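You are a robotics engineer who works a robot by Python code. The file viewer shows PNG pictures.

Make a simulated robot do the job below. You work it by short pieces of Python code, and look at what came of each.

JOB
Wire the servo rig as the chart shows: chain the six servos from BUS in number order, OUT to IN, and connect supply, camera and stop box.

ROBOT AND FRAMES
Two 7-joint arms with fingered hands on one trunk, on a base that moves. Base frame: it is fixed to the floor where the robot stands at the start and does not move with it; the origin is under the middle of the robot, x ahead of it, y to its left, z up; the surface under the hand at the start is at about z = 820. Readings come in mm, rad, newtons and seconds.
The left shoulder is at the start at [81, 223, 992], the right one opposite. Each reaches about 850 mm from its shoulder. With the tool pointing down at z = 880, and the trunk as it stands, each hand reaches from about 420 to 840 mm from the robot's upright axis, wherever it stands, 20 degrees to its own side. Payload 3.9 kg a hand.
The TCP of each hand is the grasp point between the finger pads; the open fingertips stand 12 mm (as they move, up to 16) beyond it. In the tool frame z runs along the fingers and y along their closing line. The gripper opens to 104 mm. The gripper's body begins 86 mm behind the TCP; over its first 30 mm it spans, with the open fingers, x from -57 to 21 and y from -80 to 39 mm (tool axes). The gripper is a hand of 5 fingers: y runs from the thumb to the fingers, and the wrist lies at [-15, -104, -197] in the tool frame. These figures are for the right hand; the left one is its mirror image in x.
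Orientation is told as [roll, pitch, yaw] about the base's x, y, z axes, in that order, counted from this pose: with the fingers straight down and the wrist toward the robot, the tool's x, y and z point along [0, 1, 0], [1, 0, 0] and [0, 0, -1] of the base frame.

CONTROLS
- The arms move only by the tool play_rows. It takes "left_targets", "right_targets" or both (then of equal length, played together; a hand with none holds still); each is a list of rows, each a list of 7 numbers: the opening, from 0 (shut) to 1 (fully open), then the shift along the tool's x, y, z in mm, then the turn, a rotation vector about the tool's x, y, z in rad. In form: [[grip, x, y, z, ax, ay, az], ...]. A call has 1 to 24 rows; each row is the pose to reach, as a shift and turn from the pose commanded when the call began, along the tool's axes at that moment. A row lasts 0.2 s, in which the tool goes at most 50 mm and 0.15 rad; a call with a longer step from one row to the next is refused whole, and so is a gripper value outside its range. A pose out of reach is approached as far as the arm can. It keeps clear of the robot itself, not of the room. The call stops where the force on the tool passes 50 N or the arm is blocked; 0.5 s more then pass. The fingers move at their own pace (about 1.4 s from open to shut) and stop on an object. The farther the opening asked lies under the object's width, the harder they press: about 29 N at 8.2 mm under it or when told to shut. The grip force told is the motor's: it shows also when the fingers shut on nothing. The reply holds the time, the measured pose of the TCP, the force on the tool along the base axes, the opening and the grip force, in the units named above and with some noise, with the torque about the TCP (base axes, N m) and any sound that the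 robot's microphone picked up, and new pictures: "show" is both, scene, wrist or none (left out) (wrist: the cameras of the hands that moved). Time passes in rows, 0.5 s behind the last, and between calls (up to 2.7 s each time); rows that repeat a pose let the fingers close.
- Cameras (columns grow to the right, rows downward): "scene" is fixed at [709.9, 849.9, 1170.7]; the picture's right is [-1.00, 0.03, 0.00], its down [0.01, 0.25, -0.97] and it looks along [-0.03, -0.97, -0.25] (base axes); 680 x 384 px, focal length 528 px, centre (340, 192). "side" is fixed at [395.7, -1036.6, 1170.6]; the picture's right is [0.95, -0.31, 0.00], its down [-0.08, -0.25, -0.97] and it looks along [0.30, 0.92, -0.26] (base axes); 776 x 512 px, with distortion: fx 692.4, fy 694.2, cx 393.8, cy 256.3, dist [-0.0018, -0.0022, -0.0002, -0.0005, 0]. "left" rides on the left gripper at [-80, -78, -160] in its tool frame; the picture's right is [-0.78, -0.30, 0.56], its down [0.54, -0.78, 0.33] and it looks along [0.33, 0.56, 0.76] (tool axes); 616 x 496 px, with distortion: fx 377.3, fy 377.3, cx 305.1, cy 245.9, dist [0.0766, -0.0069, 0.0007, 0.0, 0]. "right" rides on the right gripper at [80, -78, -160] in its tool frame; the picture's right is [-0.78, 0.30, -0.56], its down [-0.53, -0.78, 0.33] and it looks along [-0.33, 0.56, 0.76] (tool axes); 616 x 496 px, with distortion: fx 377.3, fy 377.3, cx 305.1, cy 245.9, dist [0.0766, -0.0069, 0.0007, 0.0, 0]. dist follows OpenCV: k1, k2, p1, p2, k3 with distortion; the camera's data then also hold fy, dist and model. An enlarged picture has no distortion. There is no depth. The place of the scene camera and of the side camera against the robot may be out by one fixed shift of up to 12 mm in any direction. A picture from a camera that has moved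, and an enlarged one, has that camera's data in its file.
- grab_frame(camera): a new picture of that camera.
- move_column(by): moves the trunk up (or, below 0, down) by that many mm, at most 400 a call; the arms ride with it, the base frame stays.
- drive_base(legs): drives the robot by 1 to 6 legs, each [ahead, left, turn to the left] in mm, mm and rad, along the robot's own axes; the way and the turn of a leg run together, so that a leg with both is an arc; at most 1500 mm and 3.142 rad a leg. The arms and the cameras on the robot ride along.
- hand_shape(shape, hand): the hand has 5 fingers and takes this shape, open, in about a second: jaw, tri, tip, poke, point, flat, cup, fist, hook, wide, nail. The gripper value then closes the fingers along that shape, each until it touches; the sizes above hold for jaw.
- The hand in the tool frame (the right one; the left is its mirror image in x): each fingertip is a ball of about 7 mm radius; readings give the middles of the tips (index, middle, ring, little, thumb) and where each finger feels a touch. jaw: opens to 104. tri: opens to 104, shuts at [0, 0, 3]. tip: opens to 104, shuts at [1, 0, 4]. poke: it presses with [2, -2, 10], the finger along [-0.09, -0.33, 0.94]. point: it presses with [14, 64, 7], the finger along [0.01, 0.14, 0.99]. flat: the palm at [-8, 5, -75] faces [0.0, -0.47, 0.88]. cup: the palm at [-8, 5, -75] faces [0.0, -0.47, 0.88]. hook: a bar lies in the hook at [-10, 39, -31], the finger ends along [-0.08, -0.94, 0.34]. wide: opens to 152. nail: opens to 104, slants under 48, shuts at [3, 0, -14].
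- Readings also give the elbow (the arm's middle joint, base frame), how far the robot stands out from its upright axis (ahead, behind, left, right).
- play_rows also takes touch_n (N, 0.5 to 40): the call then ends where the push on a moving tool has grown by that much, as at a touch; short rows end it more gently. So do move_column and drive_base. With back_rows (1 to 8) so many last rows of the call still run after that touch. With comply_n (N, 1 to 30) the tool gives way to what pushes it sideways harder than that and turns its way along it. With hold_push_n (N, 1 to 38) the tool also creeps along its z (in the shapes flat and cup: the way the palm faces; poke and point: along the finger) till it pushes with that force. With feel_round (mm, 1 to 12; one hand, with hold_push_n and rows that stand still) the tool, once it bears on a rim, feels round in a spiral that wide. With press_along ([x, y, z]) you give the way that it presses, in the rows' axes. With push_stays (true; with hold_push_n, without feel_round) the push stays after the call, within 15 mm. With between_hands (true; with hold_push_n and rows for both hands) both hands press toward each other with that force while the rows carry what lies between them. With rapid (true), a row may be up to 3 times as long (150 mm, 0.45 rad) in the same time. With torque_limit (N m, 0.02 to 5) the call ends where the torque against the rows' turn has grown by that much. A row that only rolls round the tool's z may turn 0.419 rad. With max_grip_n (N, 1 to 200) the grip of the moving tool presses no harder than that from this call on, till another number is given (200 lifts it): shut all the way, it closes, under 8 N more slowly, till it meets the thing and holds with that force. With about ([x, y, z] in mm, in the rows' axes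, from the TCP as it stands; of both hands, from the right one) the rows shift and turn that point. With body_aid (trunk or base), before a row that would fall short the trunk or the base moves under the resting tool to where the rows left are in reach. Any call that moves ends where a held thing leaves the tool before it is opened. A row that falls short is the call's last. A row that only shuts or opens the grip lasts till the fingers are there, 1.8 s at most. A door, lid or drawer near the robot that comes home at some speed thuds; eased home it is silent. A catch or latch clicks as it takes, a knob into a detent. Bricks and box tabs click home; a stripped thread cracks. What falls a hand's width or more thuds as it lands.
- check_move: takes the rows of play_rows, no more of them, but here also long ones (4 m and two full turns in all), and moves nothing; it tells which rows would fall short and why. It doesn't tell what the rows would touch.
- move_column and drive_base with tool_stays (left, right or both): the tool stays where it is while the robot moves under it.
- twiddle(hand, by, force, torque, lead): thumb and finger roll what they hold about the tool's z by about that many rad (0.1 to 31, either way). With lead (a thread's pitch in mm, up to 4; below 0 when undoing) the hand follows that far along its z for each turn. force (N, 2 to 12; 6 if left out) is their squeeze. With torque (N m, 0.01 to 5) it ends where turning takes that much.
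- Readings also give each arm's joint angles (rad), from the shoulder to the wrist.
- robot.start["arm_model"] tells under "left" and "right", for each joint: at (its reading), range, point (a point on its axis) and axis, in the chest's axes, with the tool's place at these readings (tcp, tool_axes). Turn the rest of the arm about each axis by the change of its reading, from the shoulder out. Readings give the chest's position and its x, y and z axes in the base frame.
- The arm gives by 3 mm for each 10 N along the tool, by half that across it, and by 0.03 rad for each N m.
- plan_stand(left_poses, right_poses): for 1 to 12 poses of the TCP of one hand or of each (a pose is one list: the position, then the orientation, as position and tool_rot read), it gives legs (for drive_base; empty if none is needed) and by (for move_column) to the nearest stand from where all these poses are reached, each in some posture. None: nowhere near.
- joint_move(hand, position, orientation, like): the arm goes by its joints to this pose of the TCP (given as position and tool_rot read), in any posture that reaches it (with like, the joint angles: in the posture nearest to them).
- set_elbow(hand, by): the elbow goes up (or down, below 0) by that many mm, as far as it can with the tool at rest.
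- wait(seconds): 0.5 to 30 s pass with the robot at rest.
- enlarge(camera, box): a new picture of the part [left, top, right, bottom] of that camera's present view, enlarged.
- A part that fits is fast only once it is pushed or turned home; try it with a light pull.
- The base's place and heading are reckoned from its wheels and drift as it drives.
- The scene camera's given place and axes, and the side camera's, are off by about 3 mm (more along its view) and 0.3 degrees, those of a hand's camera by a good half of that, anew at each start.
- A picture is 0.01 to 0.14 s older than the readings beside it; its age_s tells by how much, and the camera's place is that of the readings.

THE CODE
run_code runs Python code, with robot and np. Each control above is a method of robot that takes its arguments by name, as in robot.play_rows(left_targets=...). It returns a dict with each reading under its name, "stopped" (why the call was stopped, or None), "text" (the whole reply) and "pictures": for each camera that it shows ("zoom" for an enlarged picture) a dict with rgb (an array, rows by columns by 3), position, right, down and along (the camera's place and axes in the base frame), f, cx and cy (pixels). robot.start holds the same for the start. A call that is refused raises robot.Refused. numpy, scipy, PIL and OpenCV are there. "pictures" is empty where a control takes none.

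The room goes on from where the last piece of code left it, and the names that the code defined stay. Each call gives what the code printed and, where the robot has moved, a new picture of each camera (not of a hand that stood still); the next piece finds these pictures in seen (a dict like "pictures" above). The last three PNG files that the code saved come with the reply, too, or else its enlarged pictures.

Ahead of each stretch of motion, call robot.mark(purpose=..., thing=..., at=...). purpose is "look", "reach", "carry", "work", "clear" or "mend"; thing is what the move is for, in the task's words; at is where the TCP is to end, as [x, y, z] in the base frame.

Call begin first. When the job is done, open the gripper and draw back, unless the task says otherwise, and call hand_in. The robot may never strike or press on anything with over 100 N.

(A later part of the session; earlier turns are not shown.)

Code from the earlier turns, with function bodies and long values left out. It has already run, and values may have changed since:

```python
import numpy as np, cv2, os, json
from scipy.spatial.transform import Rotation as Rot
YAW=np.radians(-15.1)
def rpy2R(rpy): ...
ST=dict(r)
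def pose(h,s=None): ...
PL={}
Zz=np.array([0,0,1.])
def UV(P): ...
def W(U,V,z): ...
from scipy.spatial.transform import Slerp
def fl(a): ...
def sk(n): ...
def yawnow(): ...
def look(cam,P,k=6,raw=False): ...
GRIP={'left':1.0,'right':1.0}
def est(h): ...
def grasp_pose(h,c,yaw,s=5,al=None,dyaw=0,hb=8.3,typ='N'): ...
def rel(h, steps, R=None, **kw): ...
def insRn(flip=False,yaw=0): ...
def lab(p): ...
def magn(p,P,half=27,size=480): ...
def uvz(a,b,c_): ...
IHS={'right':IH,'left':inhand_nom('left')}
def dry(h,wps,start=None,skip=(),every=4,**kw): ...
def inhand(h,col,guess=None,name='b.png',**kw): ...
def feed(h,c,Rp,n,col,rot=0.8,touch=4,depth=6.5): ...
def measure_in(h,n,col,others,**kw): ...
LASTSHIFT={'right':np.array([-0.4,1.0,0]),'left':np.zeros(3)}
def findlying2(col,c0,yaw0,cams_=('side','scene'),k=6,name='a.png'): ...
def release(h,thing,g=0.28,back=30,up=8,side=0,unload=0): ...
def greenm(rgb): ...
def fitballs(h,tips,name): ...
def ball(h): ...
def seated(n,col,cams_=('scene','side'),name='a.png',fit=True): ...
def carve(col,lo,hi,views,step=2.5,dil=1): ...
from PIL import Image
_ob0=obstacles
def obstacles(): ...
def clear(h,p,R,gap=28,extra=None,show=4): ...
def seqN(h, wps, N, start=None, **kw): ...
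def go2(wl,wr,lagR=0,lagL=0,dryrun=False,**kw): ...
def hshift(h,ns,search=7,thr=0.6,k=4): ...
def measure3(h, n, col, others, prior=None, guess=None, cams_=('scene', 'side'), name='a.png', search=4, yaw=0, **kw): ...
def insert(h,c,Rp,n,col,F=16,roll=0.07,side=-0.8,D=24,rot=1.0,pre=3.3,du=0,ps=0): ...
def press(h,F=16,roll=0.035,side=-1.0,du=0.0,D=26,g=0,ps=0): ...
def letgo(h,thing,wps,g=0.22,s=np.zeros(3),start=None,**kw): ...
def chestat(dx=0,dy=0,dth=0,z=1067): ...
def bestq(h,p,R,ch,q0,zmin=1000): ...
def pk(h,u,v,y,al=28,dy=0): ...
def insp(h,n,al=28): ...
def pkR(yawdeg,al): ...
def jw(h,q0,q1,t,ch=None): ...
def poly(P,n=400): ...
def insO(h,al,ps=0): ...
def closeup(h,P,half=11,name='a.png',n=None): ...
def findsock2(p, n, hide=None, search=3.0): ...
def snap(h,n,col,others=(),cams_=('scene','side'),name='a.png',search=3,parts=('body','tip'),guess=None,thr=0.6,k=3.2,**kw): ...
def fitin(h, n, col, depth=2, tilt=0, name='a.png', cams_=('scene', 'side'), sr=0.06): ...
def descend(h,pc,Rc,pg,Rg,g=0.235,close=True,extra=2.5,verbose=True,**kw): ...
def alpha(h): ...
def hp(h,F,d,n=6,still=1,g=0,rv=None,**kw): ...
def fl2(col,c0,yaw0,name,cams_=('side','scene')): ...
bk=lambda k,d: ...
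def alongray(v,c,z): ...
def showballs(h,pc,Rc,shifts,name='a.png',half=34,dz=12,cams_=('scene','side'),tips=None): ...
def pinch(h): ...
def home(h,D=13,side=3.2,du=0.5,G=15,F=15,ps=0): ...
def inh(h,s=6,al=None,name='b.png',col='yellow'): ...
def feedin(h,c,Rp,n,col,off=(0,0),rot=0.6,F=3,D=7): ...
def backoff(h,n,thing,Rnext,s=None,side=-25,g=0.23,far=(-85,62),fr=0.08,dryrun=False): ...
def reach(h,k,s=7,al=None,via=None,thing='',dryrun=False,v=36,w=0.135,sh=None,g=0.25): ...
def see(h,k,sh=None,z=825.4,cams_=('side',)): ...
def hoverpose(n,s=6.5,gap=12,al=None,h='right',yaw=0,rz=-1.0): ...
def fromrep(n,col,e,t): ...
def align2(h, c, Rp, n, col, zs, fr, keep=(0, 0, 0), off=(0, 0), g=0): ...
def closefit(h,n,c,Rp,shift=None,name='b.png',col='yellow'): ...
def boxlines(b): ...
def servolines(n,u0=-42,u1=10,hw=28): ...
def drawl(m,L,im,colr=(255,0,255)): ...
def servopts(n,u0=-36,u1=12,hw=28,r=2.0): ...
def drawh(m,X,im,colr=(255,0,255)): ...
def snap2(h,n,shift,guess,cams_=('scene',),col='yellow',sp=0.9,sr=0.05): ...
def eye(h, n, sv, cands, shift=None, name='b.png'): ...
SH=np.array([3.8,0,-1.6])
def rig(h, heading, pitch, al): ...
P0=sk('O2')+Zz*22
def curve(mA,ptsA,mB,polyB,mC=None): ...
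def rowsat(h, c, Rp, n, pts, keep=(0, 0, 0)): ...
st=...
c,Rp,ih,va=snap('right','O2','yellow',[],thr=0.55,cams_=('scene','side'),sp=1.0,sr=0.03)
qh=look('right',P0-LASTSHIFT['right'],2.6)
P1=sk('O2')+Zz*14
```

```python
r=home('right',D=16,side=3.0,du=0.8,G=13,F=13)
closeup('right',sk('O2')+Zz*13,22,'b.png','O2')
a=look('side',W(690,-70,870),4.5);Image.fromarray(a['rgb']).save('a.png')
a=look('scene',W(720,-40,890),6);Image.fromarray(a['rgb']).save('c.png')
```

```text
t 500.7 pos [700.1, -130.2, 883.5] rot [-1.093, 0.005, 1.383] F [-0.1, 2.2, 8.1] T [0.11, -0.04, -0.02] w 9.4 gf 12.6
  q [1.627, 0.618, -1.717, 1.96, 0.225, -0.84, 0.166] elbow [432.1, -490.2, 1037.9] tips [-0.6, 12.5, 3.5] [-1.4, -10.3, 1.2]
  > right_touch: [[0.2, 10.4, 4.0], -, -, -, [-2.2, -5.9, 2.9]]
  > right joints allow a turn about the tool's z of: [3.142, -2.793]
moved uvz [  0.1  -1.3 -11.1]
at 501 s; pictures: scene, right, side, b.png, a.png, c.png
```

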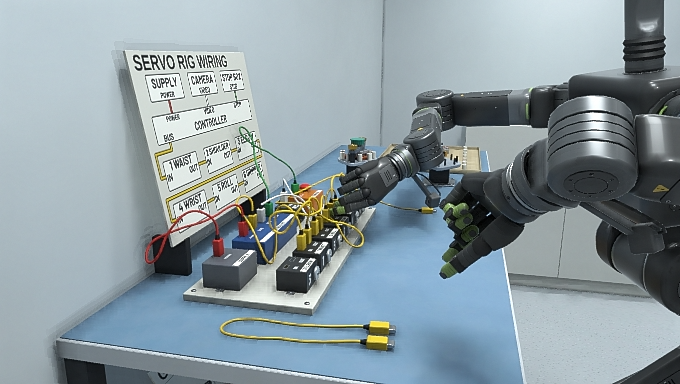

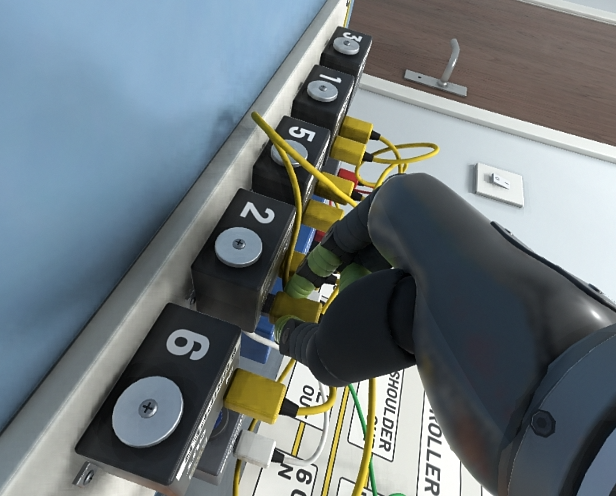

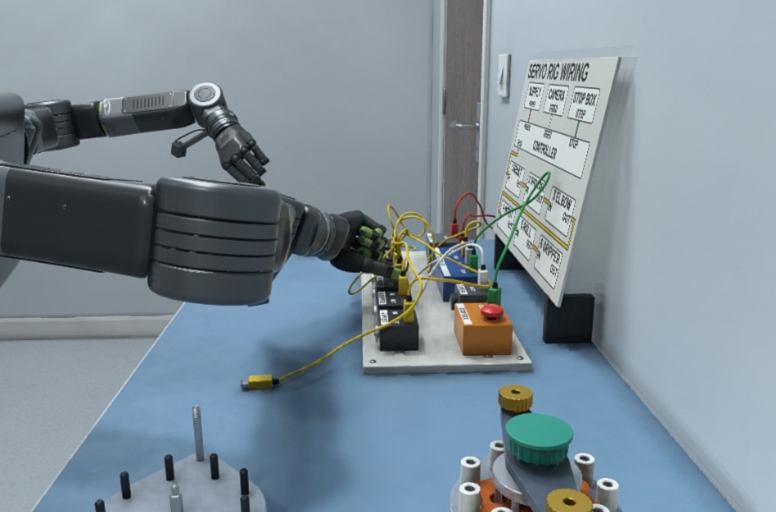

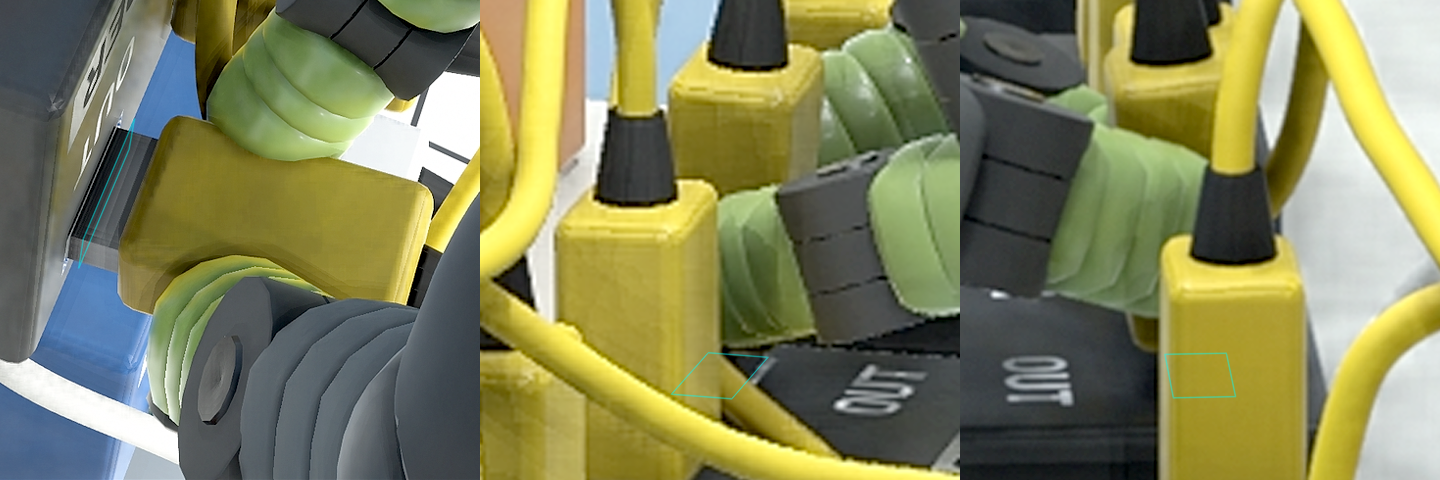

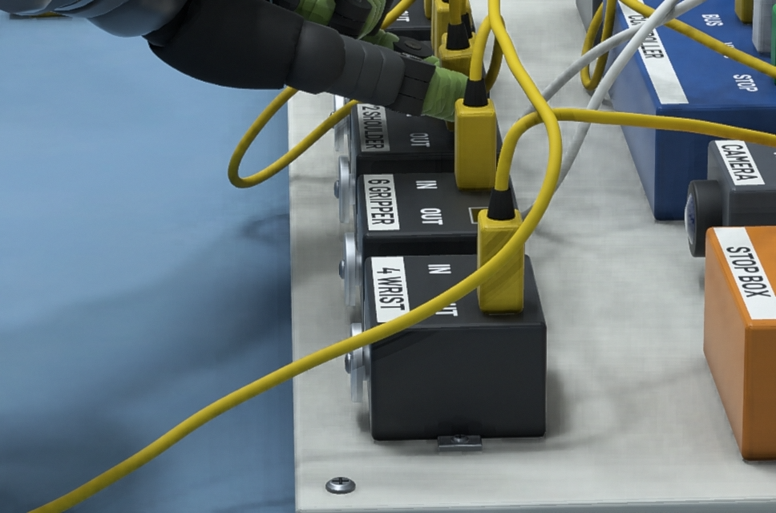

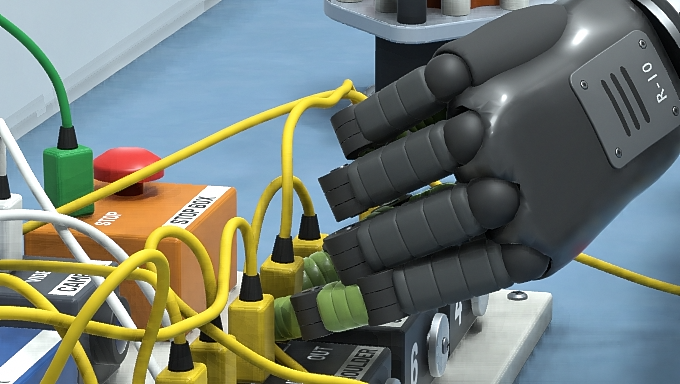

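```python
import inspect
h='right'
closeup(h,sk('O2')+Zz*12,30,'a.png','O2')
closeup(h,sk('O2')+Zz*5,14,'b.png','O2')
f=robot.grab_frame(camera='right');Image.fromarray(f['pictures']['right']['rgb']).save('c.png')
print(f['text'][:1500])
print(IHS,LASTSHIFT,sk('O2'))
```

```text
taken
{'right': (array([ 4.22,  0.48, 12.83]), array([[ 0.88,  0.05,  0.48],
       [-0.01, -0.99,  0.13],
       [ 0.48, -0.12, -0.87]])), 'left': (array([-2.14, -0.38, 11.74]), array([[-0.82,  0.25, -0.51],
       [ 0.26,  0.96,  0.04],
       [ 0.51, -0.1 , -0.86]]))} {'right': array([ 0.76,  1.42, -3.08]), 'left': array([ 2.97,  2.3 , -0.42])} [ 709.99 -128.8   863.95]
at 501 s; pictures: a.png, b.png, c.png
```

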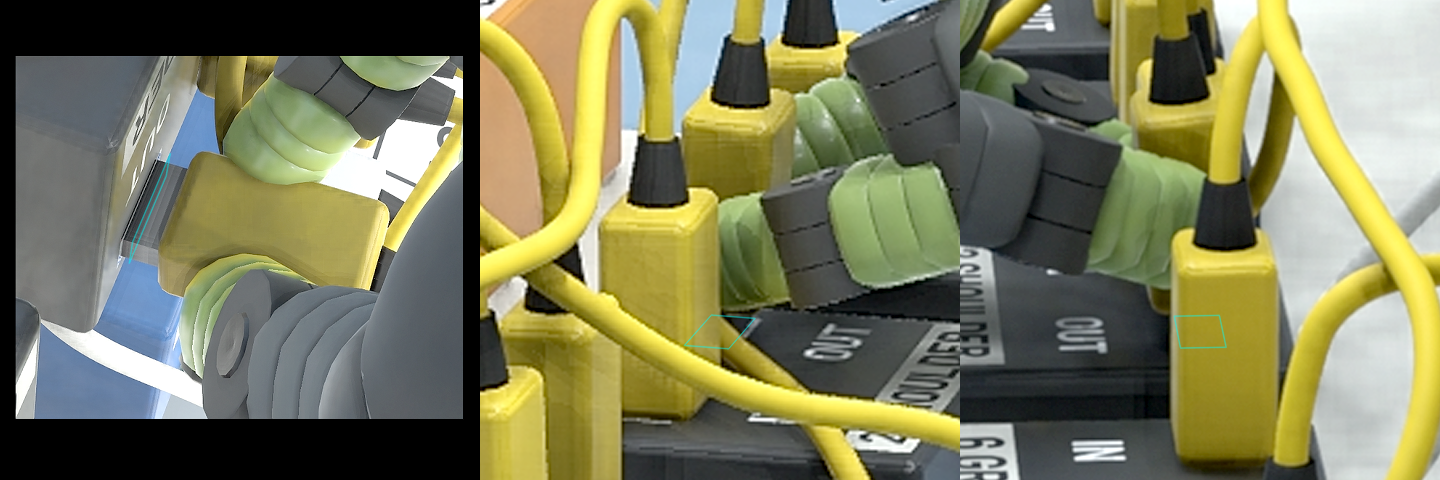

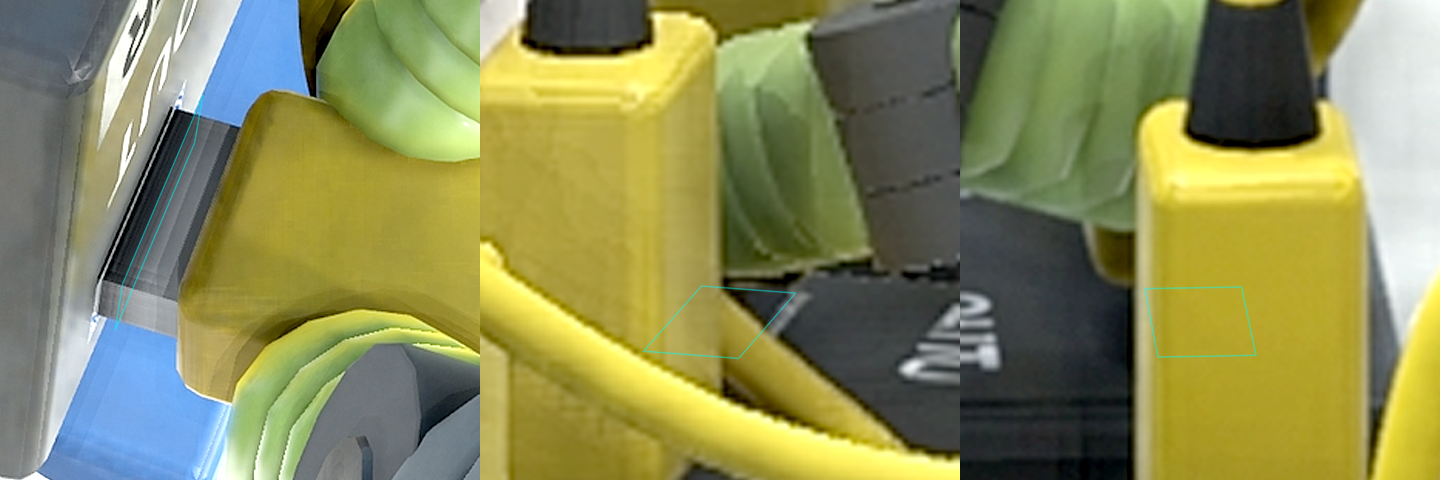

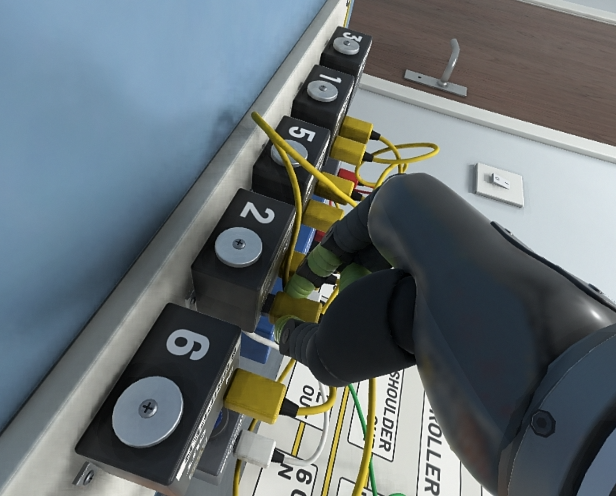

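```python
print([k for k in ST.keys()])
for k in ST:
    if k.startswith('right'): print(k,ST[k])
IH0=IHS['right'];LS0=LASTSHIFT['right'].copy()
g=(sk('O2')+Zz*(13+4.5),insRn())
c,Rp,ih,va=snap('right','O2','yellow',['O6'],thr=0.55,cams_=('scene',),guess=g,sp=1.0,sr=0.03)
```

```text
['stopped', 'text', 't', 'left_position', 'left_tool_rot', 'left_force', 'left_ft_torque', 'left_gripper_width', 'left_grip_force', 'left_shape', 'left_fingertips', 'left_joint angles', 'left_elbow', 'right_position', 'right_tool_rot', 'right_force', 'right_ft_torque', 'right_gripper_width', 'right_grip_force', 'right_shape', 'right_fingertips', 'right_joint angles', 'right_elbow', 'trunk travel left (down, up)', 'robot x, y, heading', 'stands out', 'chest position', 'chest axes', 'pictures', 'stops so far', 'stopped in leg 1', "right joints allow a turn about the tool's z of", 'a touch in row 9; it went on from row 13', 'right_touch', 'stopped in row 6 (right hand)', 'left_mean force', 'right_mean force', 'stopped in row 8 (right hand)', 'heard', 'stopped in row 9 (right hand)', 'stopped in row 10 (right hand)', 'stopped in row 11 (right hand)', "left joints allow a turn about the tool's z of", 'left_touch', 'a touch in row 11; it went on from row 12', 'stopped in row 16 (left hand)', 'stopped in row 14 (left hand)', 'stopped in row 19 (left hand)', 'a touch in row 12; it went on from row 13', 'stopped in row 17 (right hand)', 'a touch in row 10; it went on from row 12', 'stopped in row 17 (left hand)', 'stopped in row 15 (left hand)', 'a touch in row 11; it went on from row 13', 'stopped in row 1 (right hand)', 'stopped in row 7 (left hand)', 'stopped in row 9 (left hand)', 'stopped in row 6 (left hand)', 'stopped in row 11 (left hand)', 'a touch in row 7; it went on from row 10', 'taken',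 'a touch in row 7; it went on from row 8', 'a touch in row 9; it went on from row 12', 'a touch in row 8; it went on from row 12']
right_position [700.1, -130.2, 883.5]
right_tool_rot [-1.093, 0.005, 1.383]
right_force [-0.1, 2.2, 8.1]
right_ft_torque [0.11, -0.04, -0.02]
right_gripper_width 9.4
right_grip_force 12.6
right_shape tip
right_fingertips [[-0.6, 12.5, 3.5], [-7.6, -1.7, -57.3], [-24.3, -4.3, -66.0], [-38.0, -5.7, -69.5], [-1.4, -10.3, 1.2]]
right_joint angles [1.627, 0.618, -1.717, 1.96, 0.225, -0.84, 0.166]
right_elbow [432.1, -490.2, 1037.9]
right joints allow a turn about the tool's z of [3.142, -2.793]
right_touch [[0.2, 10.4, 4.0], None, None, None, [-2.2, -5.9, 2.9]]
right_mean force [-0.23, -0.38, -0.35]
anchor {'O2': (-1.0, [-1.0, 1.8, -4.1])} shift [ 0.76  1.42 -3.08] fit (0.11, [90, 41])
tip - socket (u,v,z) [-11.83  -6.9   -2.82] tilt about (u,v,z) deg [-14.18  14.58 -14.49]
in hand [-3.89  0.04  2.36] [23.11 27.57 -0.69] pinch s,n -5.2 -1.9
at 501 s; pictures: a.png
```

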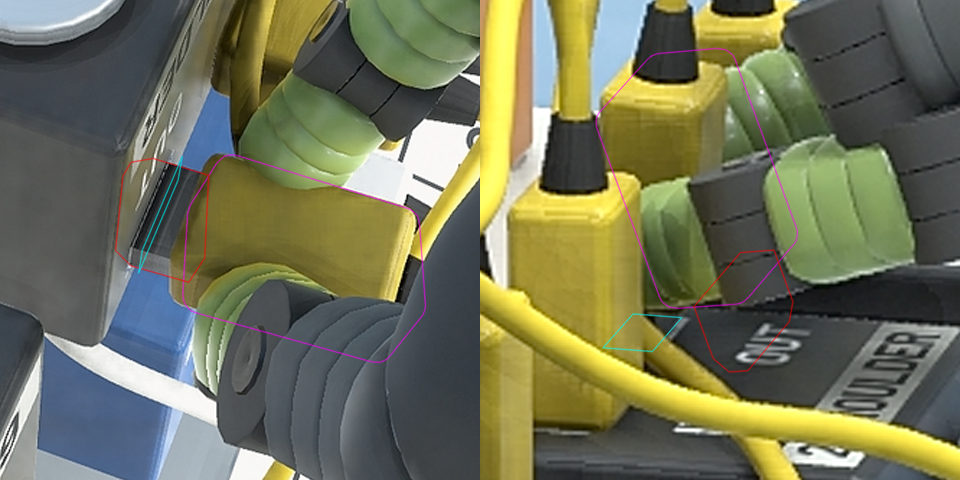

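```python
IHS['right']=IH0;LASTSHIFT['right']=LS0.copy()
h='right';p0,R0=est(h)
robot.mark(purpose='mend',thing='yellow plug in servo 2 OUT: take the pinch higher',at=fl(p0+uvz(2.5,1.5,9)))
yz=Zz*np.radians(-3.5)
r=rel(h,[(0.2,uvz(-0.3,1.0,1.5),yz*0.1),(0.2,uvz(-0.8,1.6,2.2),yz*0.25),(0.2,uvz(-1.5,1.8,5.5),yz*0.6),(0.2,uvz(-0.3,1.8,9.3),yz*0.9),(0.2,uvz(2.3,1.5,10.3),yz)],max_grip_n=15)
print(UV(pose(h)[0])-UV(p0),ST['right_fingertips'],r.get('right_touch'))
closeup(h,sk('O2')+Zz*15,26,'a.png','O2')
```

```text
t 502.2 pos [702.3, -132.4, 888.8] rot [-1.088, 0.009, 1.318] F [-4.5, -1.7, -0.8] T [-0.02, -0.01, 0.07] w 22.7 gf 0.2
  q [1.635, 0.585, -1.702, 1.957, 0.246, -0.93, 0.182] elbow [438.3, -482.1, 1038.0] tips [0.5, 16.0, 3.3] [-0.1, -18.9, 2.6]
  > right_touch: [[0.2, 24.7, 2.6], -, -, -, -]
  > right joints allow a turn about the tool's z of: [3.142, -2.967]
[ 3.  -1.4  5.8] [[0.5, 16.0, 3.3], [-8.3, -3.9, -46.8], [-25.2, -6.9, -55.5], [-36.5, -7.7, -62.6], [-0.1, -18.9, 2.6]] [[0.2, 24.7, 2.6], None, None, None, None]
at 502 s; pictures: scene, right, side, a.png
```

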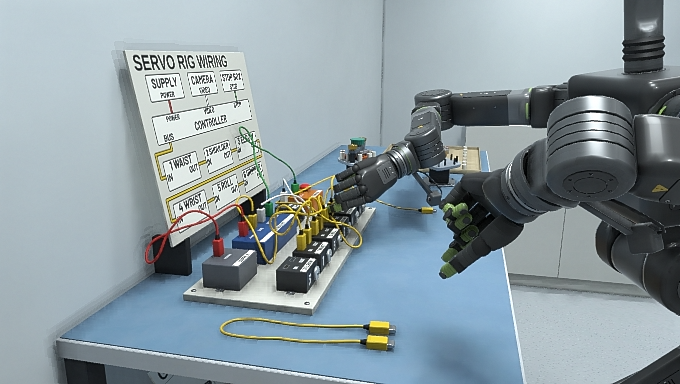

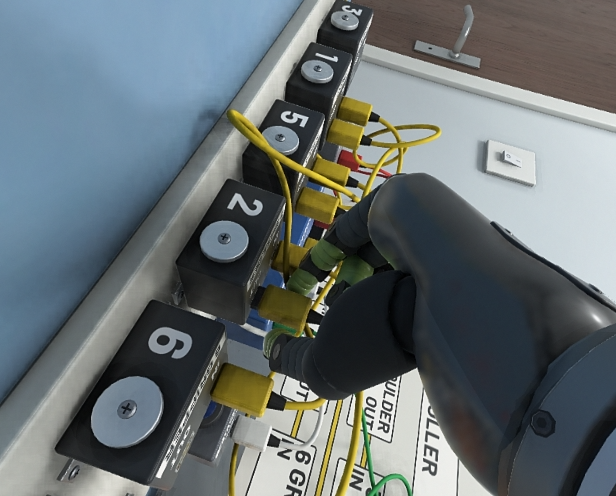

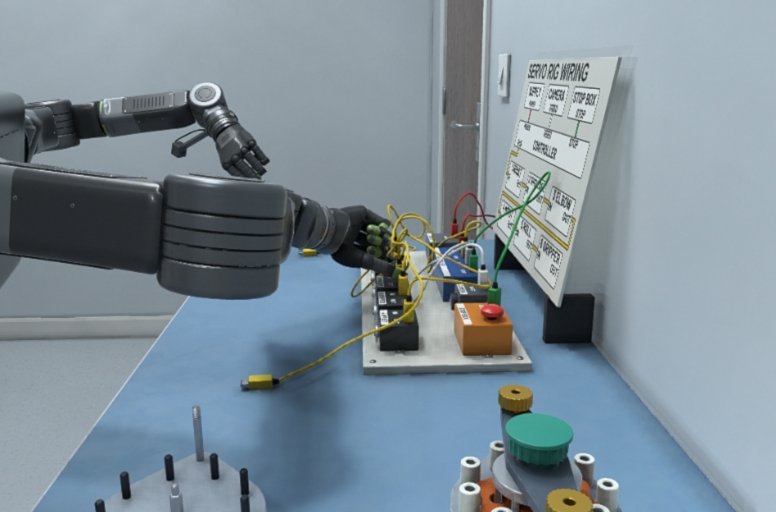

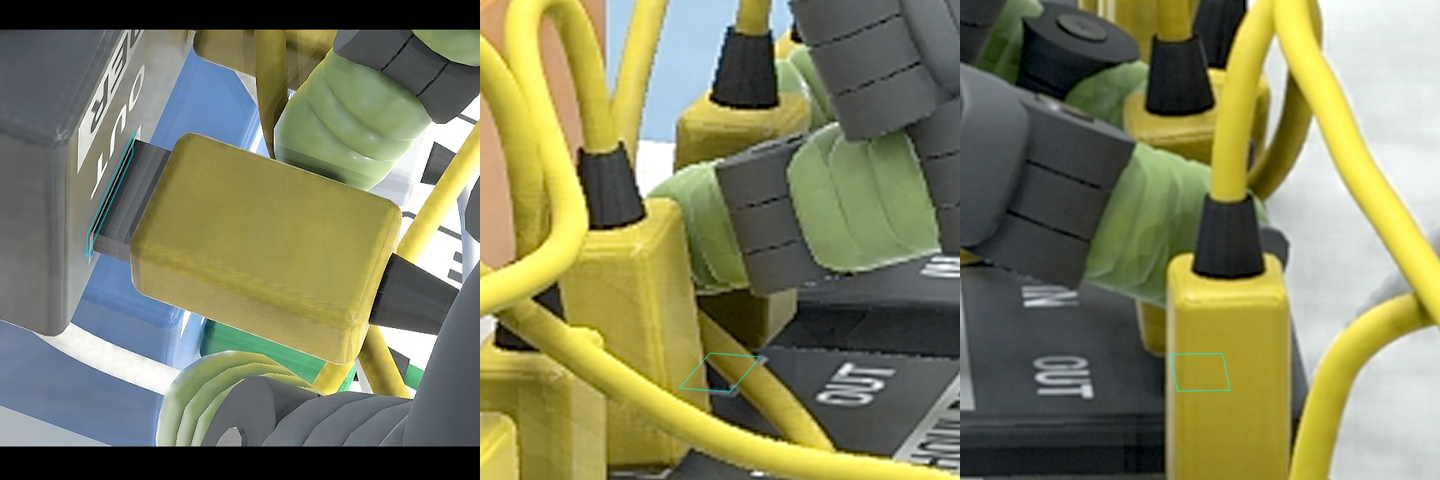

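```python
p0,R0=est(h)
r=rel(h,[(0.16,uvz(-0.9,0.2,1.2)),(0.08,uvz(-1.0,0.9,1.6)),(0,uvz(-1.0,1.5,1.6)),(0,uvz(-1.0,1.5,1.6))],max_grip_n=15)
print(UV(pose(h)[0])-UV(p0),r.get('right_touch'))
closeup(h,sk('O2')+Zz*15,26,'a.png','O2')
```

```text
t 503.9 pos [703.2, -130.7, 889.3] rot [-1.088, 0.007, 1.318] F [-0.2, 0.2, 0.2] T [0.01, 0.01, 0.0] w 14.5 gf 15.2
  q [1.635, 0.583, -1.698, 1.957, 0.248, -0.934, 0.182] elbow [440.9, -481.3, 1038.5] tips [1.3, 13.3, 2.8] [-0.3, -13.2, 2.1]
  > right_touch: [[1.3, 8.6, 3.5], -, -, -, [0.0, -8.2, 2.1]]
  > right joints allow a turn about the tool's z of: [3.142, -2.967]
[ 1.3  1.3 -0.4] [[1.3, 8.6, 3.5], None, None, None, [0.0, -8.2, 2.1]]
at 504 s; pictures: scene, right, side, a.png
```

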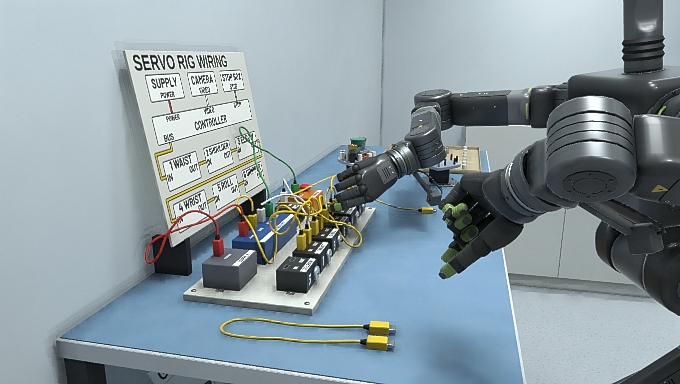

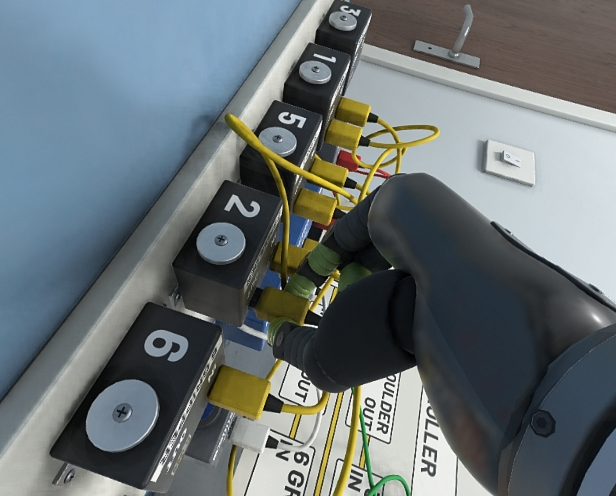

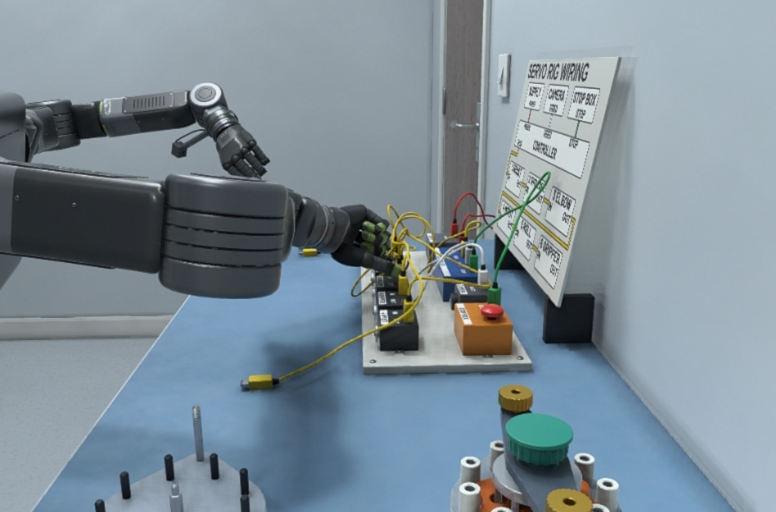

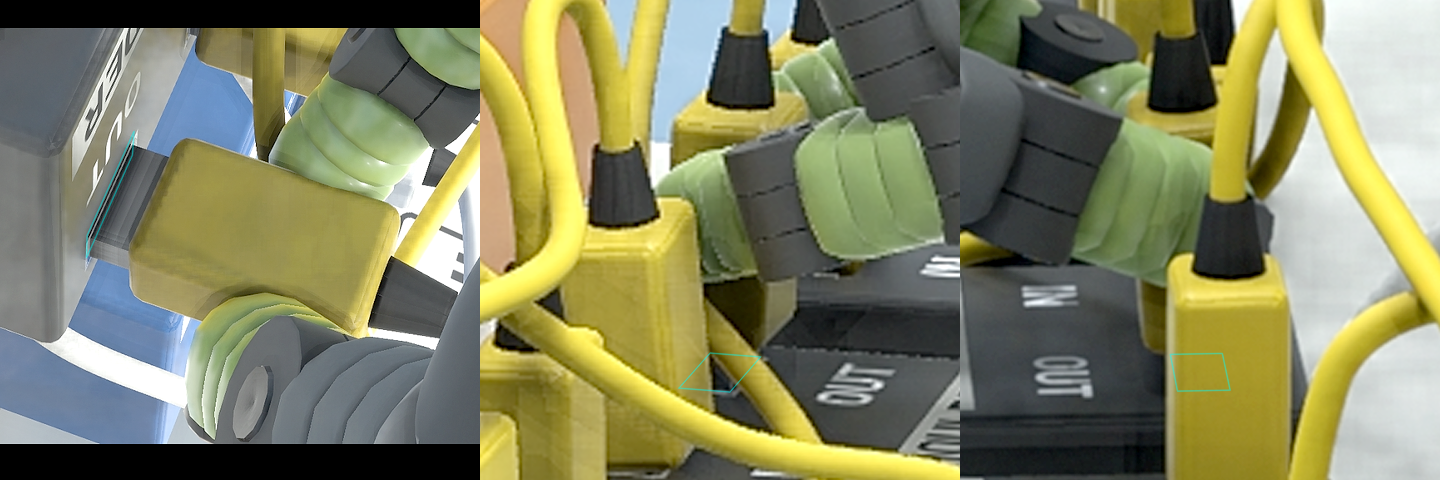

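```python
p0,R0=est(h)
robot.mark(purpose='work',thing='push the yellow plug home into servo 2 OUT',at=fl(p0-Zz*5))
r=home(h,D=12,side=1.8,du=0.3,G=15,F=12)
print(r.get('heard'),r.get('right_touch'))
closeup(h,sk('O2')+Zz*12,24,'a.png','O2')
```

```text
t 506.3 pos [701.4, -130.4, 884.5] rot [-1.095, 0.001, 1.32] F [-0.9, 1.1, 7.5] T [0.01, -0.04, 0.02] w 13.8 gf 15.3
  q [1.611, 0.585, -1.696, 1.953, 0.211, -0.927, 0.19] elbow [434.7, -481.1, 1032.7] tips [1.2, 12.3, 4.1] [-1.6, -11.7, 2.2]
  > right_touch: [[-0.9, 8.7, 2.1], -, -, -, [-2.0, -7.2, 2.0]]
  > right joints allow a turn about the tool's z of: [3.142, -2.967]
  > heard: snap
moved uvz [-1.8 -0.2 -4.8]
snap [[-0.9, 8.7, 2.1], None, None, None, [-2.0, -7.2, 2.0]]
at 506 s; pictures: scene, right, side, a.png
```

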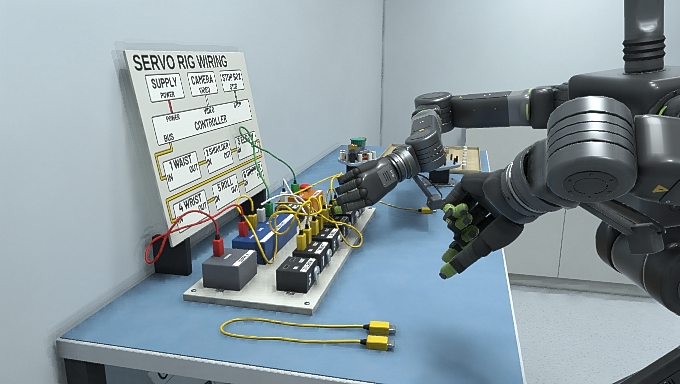

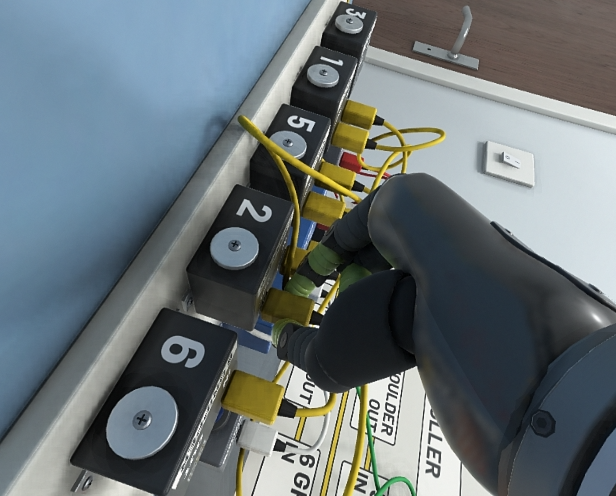

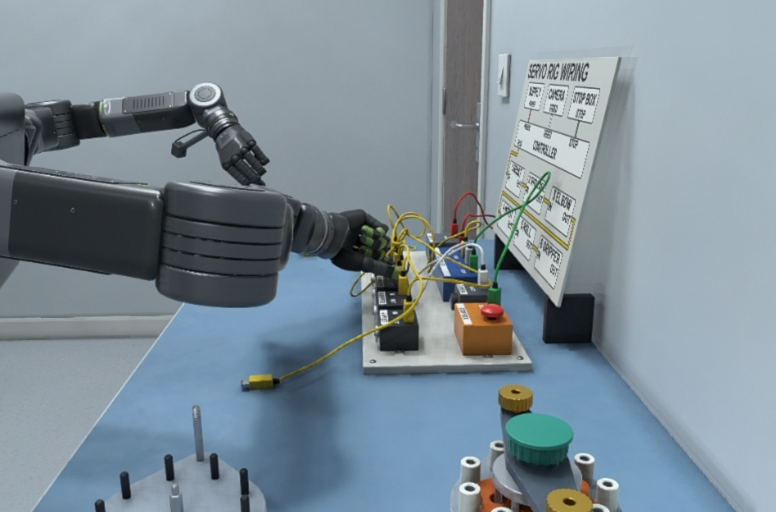

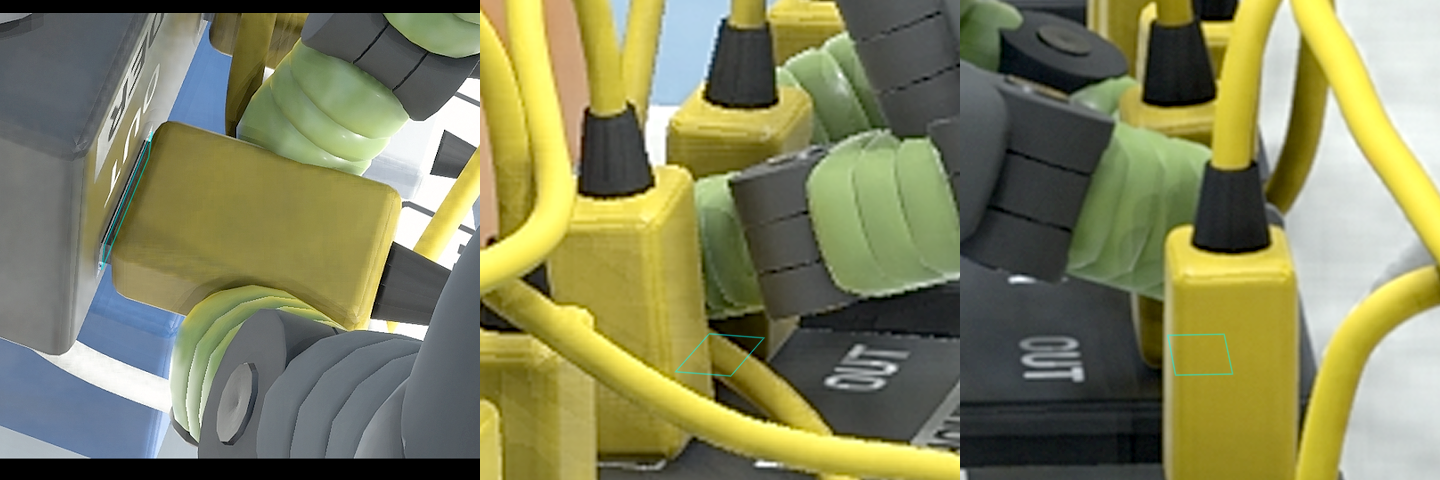

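```python
print(PL.keys())
a=robot.enlarge(camera='side',box=[220,160,540,420])['pictures']['zoom']['rgb'];Image.fromarray(a).save('a.png')
a=robot.enlarge(camera='scene',box=[200,150,450,300])['pictures']['zoom']['rgb'];Image.fromarray(a).save('b.png')
```

```text
dict_keys(['A1', 'A2', 'B1', 'B2', 'G1', 'G2', 'R1', 'R2', 'C1', 'C2', 'D1', 'D2', 'E1', 'E2', 'F1', 'F2', 'W1', 'W2', 'Wa', 'Wb', 'C1h', 'C2h'])
at 506 s; pictures: a.png, b.png
```

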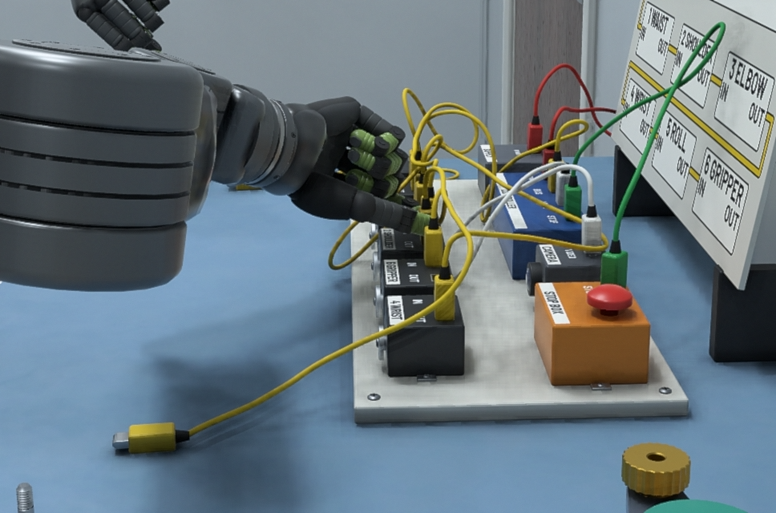

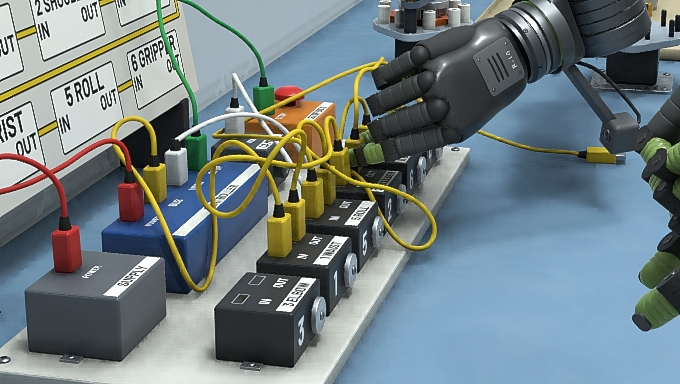

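```python
PL['E1']=findlying2('yellow',W(548,-180,823.8),YAW+np.radians(175))
a=robot.enlarge(camera='side',box=[365,200,465,340])['pictures']['zoom']['rgb'];Image.fromarray(a).save('b.png')
a=robot.enlarge(camera='scene',box=[280,160,380,240])['pictures']['zoom']['rgb'];Image.fromarray(a).save('c.png')
```

```text
plug [ 483.74 -306.86  823.87] UV [ 547.  -170.2  823.9] yaw 171.9 rel rig 187.0 (0.07, [173, 92])
at 506 s; pictures: a.png, b.png, c.png
```

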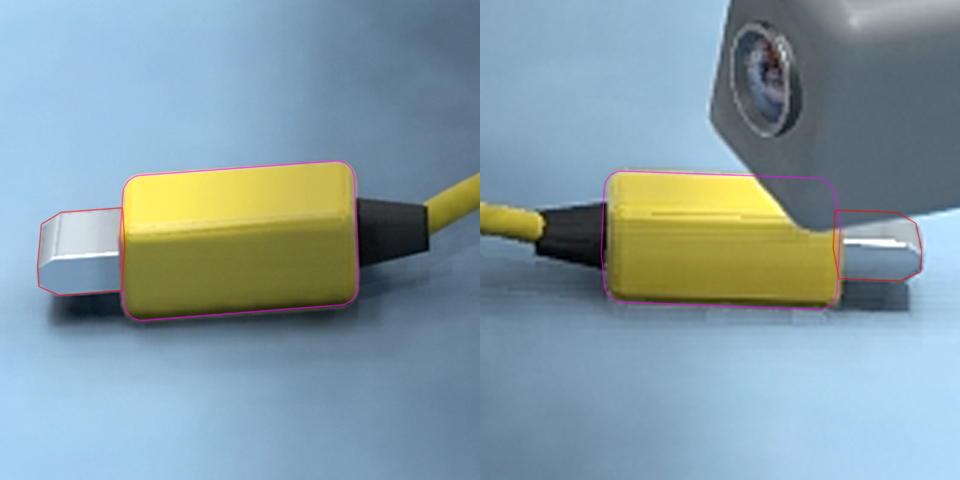

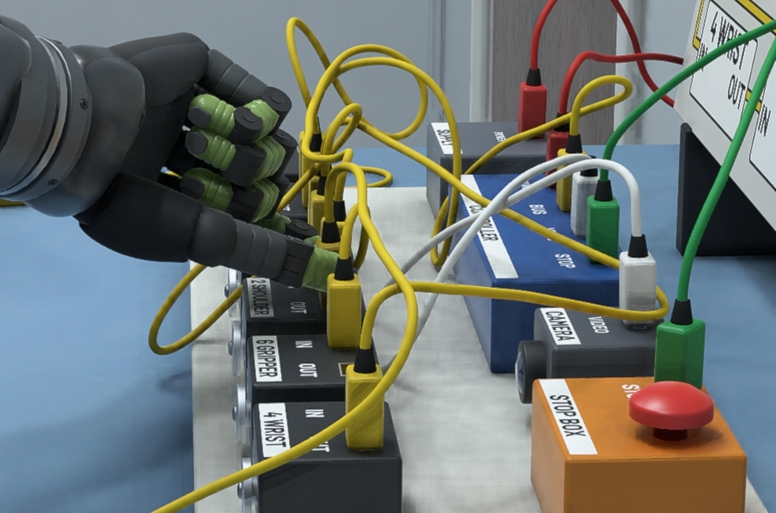

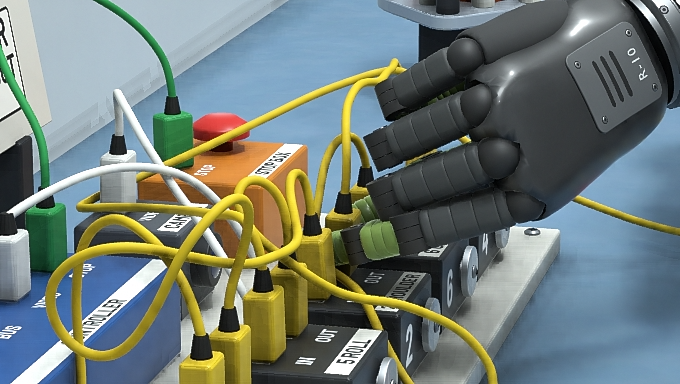

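```python
h='right';ALY=np.radians(30.5);print(np.degrees(ALY),SH)
pg,Rg=grasp_pose(h,PL['E1'][:3]-SH,PL['E1'][3],s=6,al=ALY)
p0,R0_=est(h);s=uvz(-2.5,-0.3,8);SL=Slerp([0,1],Rot.from_matrix([R0_,Rg]))
print(UV(p0),UV(pg),np.degrees(Rot.from_matrix(Rg@R0_.T).magnitude()))
g=0.195
W1=[(p0+s+uvz(-15,0,9),R0_,g+0.01),(p0+s+uvz(-50,-4,32),R0_,g+0.02),(p0+s+uvz(-92,-35,55),SL(0.14).as_matrix(),0.26),(W(578,-80,940),SL(0.6).as_matrix(),0.26),(pg+uvz(0,3,62),SL(0.96).as_matrix(),0.25),(pg+uvz(0,0,26),Rg,0.25)]
G0=GRIP[h];GRIP[h]=g
seq=dry(h,W1,start=(p0+s,R0_),v=30,w=0.13,every=3);GRIP[h]=G0
```

```text
30.5 [ 3.8  0.  -1.6]
[711.   57.1 884.4] [ 552.9 -170.1  832.1] 148.51954049943365
25 rows; every row is in reach
0 [ 692. -128.  897.] [ 2.    0.68 -2.21  1.82 -0.09  0.02 -0.6 ] m 0.35 el [ 411. -506. 1131.] err 0.0 0.0
3 [ 631. -128.  933.] [ 2.29  0.67 -2.38  2.08  0.07 -0.1  -0.46] m 0.18 el [ 384. -505. 1199.] err 0.0 0.0
6 [ 593. -151.  946.] [ 2.61  0.54 -2.57  2.18  0.39 -0.01 -0.22] m 0.0 el [ 345. -473. 1280.] err 9.1 0.019
7 [ 586. -160.  946.] [ 2.68  0.5  -2.57  2.18  0.33  0.06 -0.01] m 0.0 el [ 334. -460. 1298.] err 36.6 0.078
8 [ 580. -169.  945.] [ 2.72  0.49 -2.57  2.17  0.02  0.13  0.43] m 0.0 el [ 326. -457. 1306.] err 44.4 0.096
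9 [ 573. -178.  944.] [ 2.7   0.54 -2.57  2.15 -0.4   0.23  0.95] m 0.0 el [ 325. -472. 1297.] err 22.8 0.05
10 [ 566. -187.  943.] [ 2.68  0.59 -2.57  2.12 -0.54  0.34  1.19] m 0.0 el [ 324. -486. 1287.] err 1.8 0.004
12 [ 553. -206.  941.] [ 2.69  0.61 -2.57  2.07 -0.46  0.51  1.32] m 0.0 el [ 321. -493. 1284.] err 0.0 0.0
15 [ 534. -235.  933.] [ 2.64  0.66 -2.57  1.97 -0.39  0.74  1.53] m 0.0 el [ 325. -507. 1269.] err 0.0 0.0
18 [ 514. -265.  918.] [ 2.55  0.73 -2.57  1.87 -0.35  0.93  1.73] m 0.0 el [ 334. -524. 1242.] err 0.0 0.0
21 [ 496. -296.  899.] [ 2.43  0.81 -2.57  1.76 -0.31  1.1   1.92] m 0.0 el [ 339. -544. 1208.] err 0.0 0.0
24 [ 489. -308.  858.] [ 2.28  0.83 -2.57  1.68 -0.28  1.13  1.97] m 0.0 el [ 355. -548. 1175.] err 0.0 0.0
Traceback (most recent call last):
  File "code96", line 6, in clear
    out=_clear0(h,p,R,gap,extra,show=60);S=handmodel(h,gap);X=p+S[:,:3]@R.T;Q=np.stack([X@Uu,X@Vv,X[:,2]],1)
  File "code48", line 29, in clear
    O=obstacles();O.update(extra or {})
  File "code96", line 3, in obstacles
    O=_ob0();O.pop('button');return O
  File "code48", line 20, in obstacles
    U0,V0=G0[1],G0[2];O={};ub=G0[7]
          ~~^^^
TypeError: 'float' object is not subscriptable
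at 506 s; pictures: scene, side
```

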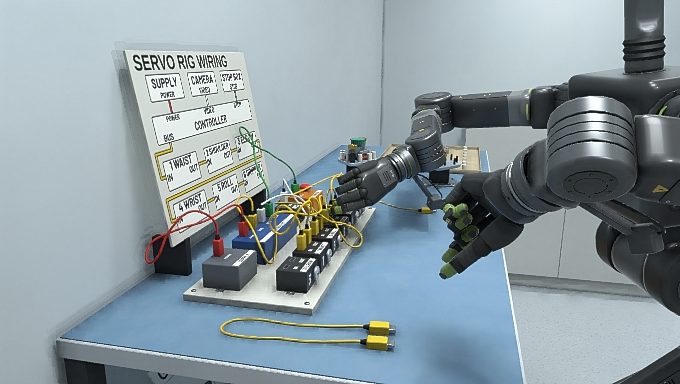

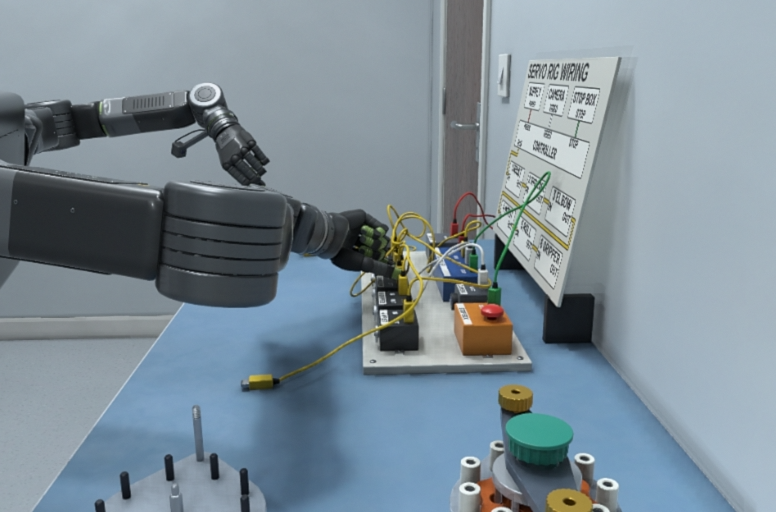

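```python
import types,dis
def _gl(fn):
    out=set()
    def walk(co):
        for i in dis.get_instructions(co):
            if i.opname=='LOAD_GLOBAL': out.add(i.argval)
        for k_ in co.co_consts:
            if isinstance(k_,types.CodeType): walk(k_)
    walk(fn.__code__);return out
_over={'h','f','f_','IH0','LS0','g','c','Rp','ih','va','k','p0','R0','yz','r','a','pg','Rg','R0_','s','SL','W1','G0','seq'}
_used={}
for n_,o_ in list(globals().items()):
    if isinstance(o_,types.FunctionType) and o_.__code__.co_filename.startswith('code'):
        for x_ in _gl(o_):
            if x_ in globals() and not callable(globals()[x_]) and not isinstance(globals()[x_],types.ModuleType): _used.setdefault(x_,[]).append(n_)
print(sorted(_used))
for x_ in _over:
    if x_ in _used: print(x_,_used[x_])
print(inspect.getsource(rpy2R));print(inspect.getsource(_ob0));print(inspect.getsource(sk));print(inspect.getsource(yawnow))
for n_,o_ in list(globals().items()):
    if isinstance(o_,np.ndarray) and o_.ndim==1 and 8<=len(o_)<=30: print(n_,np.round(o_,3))
```

```text
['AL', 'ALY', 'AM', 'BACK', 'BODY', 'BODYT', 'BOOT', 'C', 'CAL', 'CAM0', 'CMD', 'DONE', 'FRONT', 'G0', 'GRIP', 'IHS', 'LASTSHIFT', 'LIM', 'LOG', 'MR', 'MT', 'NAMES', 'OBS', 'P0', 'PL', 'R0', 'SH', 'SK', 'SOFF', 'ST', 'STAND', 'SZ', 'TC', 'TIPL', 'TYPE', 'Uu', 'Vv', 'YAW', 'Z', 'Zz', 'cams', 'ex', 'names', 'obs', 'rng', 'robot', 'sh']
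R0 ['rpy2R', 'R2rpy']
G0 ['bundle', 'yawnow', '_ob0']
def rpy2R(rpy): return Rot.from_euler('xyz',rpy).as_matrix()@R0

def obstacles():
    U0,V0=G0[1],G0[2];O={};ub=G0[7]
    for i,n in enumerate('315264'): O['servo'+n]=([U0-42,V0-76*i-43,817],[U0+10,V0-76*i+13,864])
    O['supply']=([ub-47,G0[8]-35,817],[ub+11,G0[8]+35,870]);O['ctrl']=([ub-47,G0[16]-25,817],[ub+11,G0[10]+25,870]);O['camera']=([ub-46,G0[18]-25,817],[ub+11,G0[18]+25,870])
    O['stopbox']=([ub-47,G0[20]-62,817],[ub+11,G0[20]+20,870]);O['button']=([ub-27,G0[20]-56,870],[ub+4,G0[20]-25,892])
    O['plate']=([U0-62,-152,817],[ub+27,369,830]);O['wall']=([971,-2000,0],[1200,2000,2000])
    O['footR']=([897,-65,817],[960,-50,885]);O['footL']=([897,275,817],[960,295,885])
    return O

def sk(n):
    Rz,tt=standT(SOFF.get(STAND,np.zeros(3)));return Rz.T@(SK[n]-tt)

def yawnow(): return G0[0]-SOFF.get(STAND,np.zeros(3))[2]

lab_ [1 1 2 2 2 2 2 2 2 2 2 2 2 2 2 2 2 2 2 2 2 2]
at 506 s; pictures: none, as the robot has not moved
```

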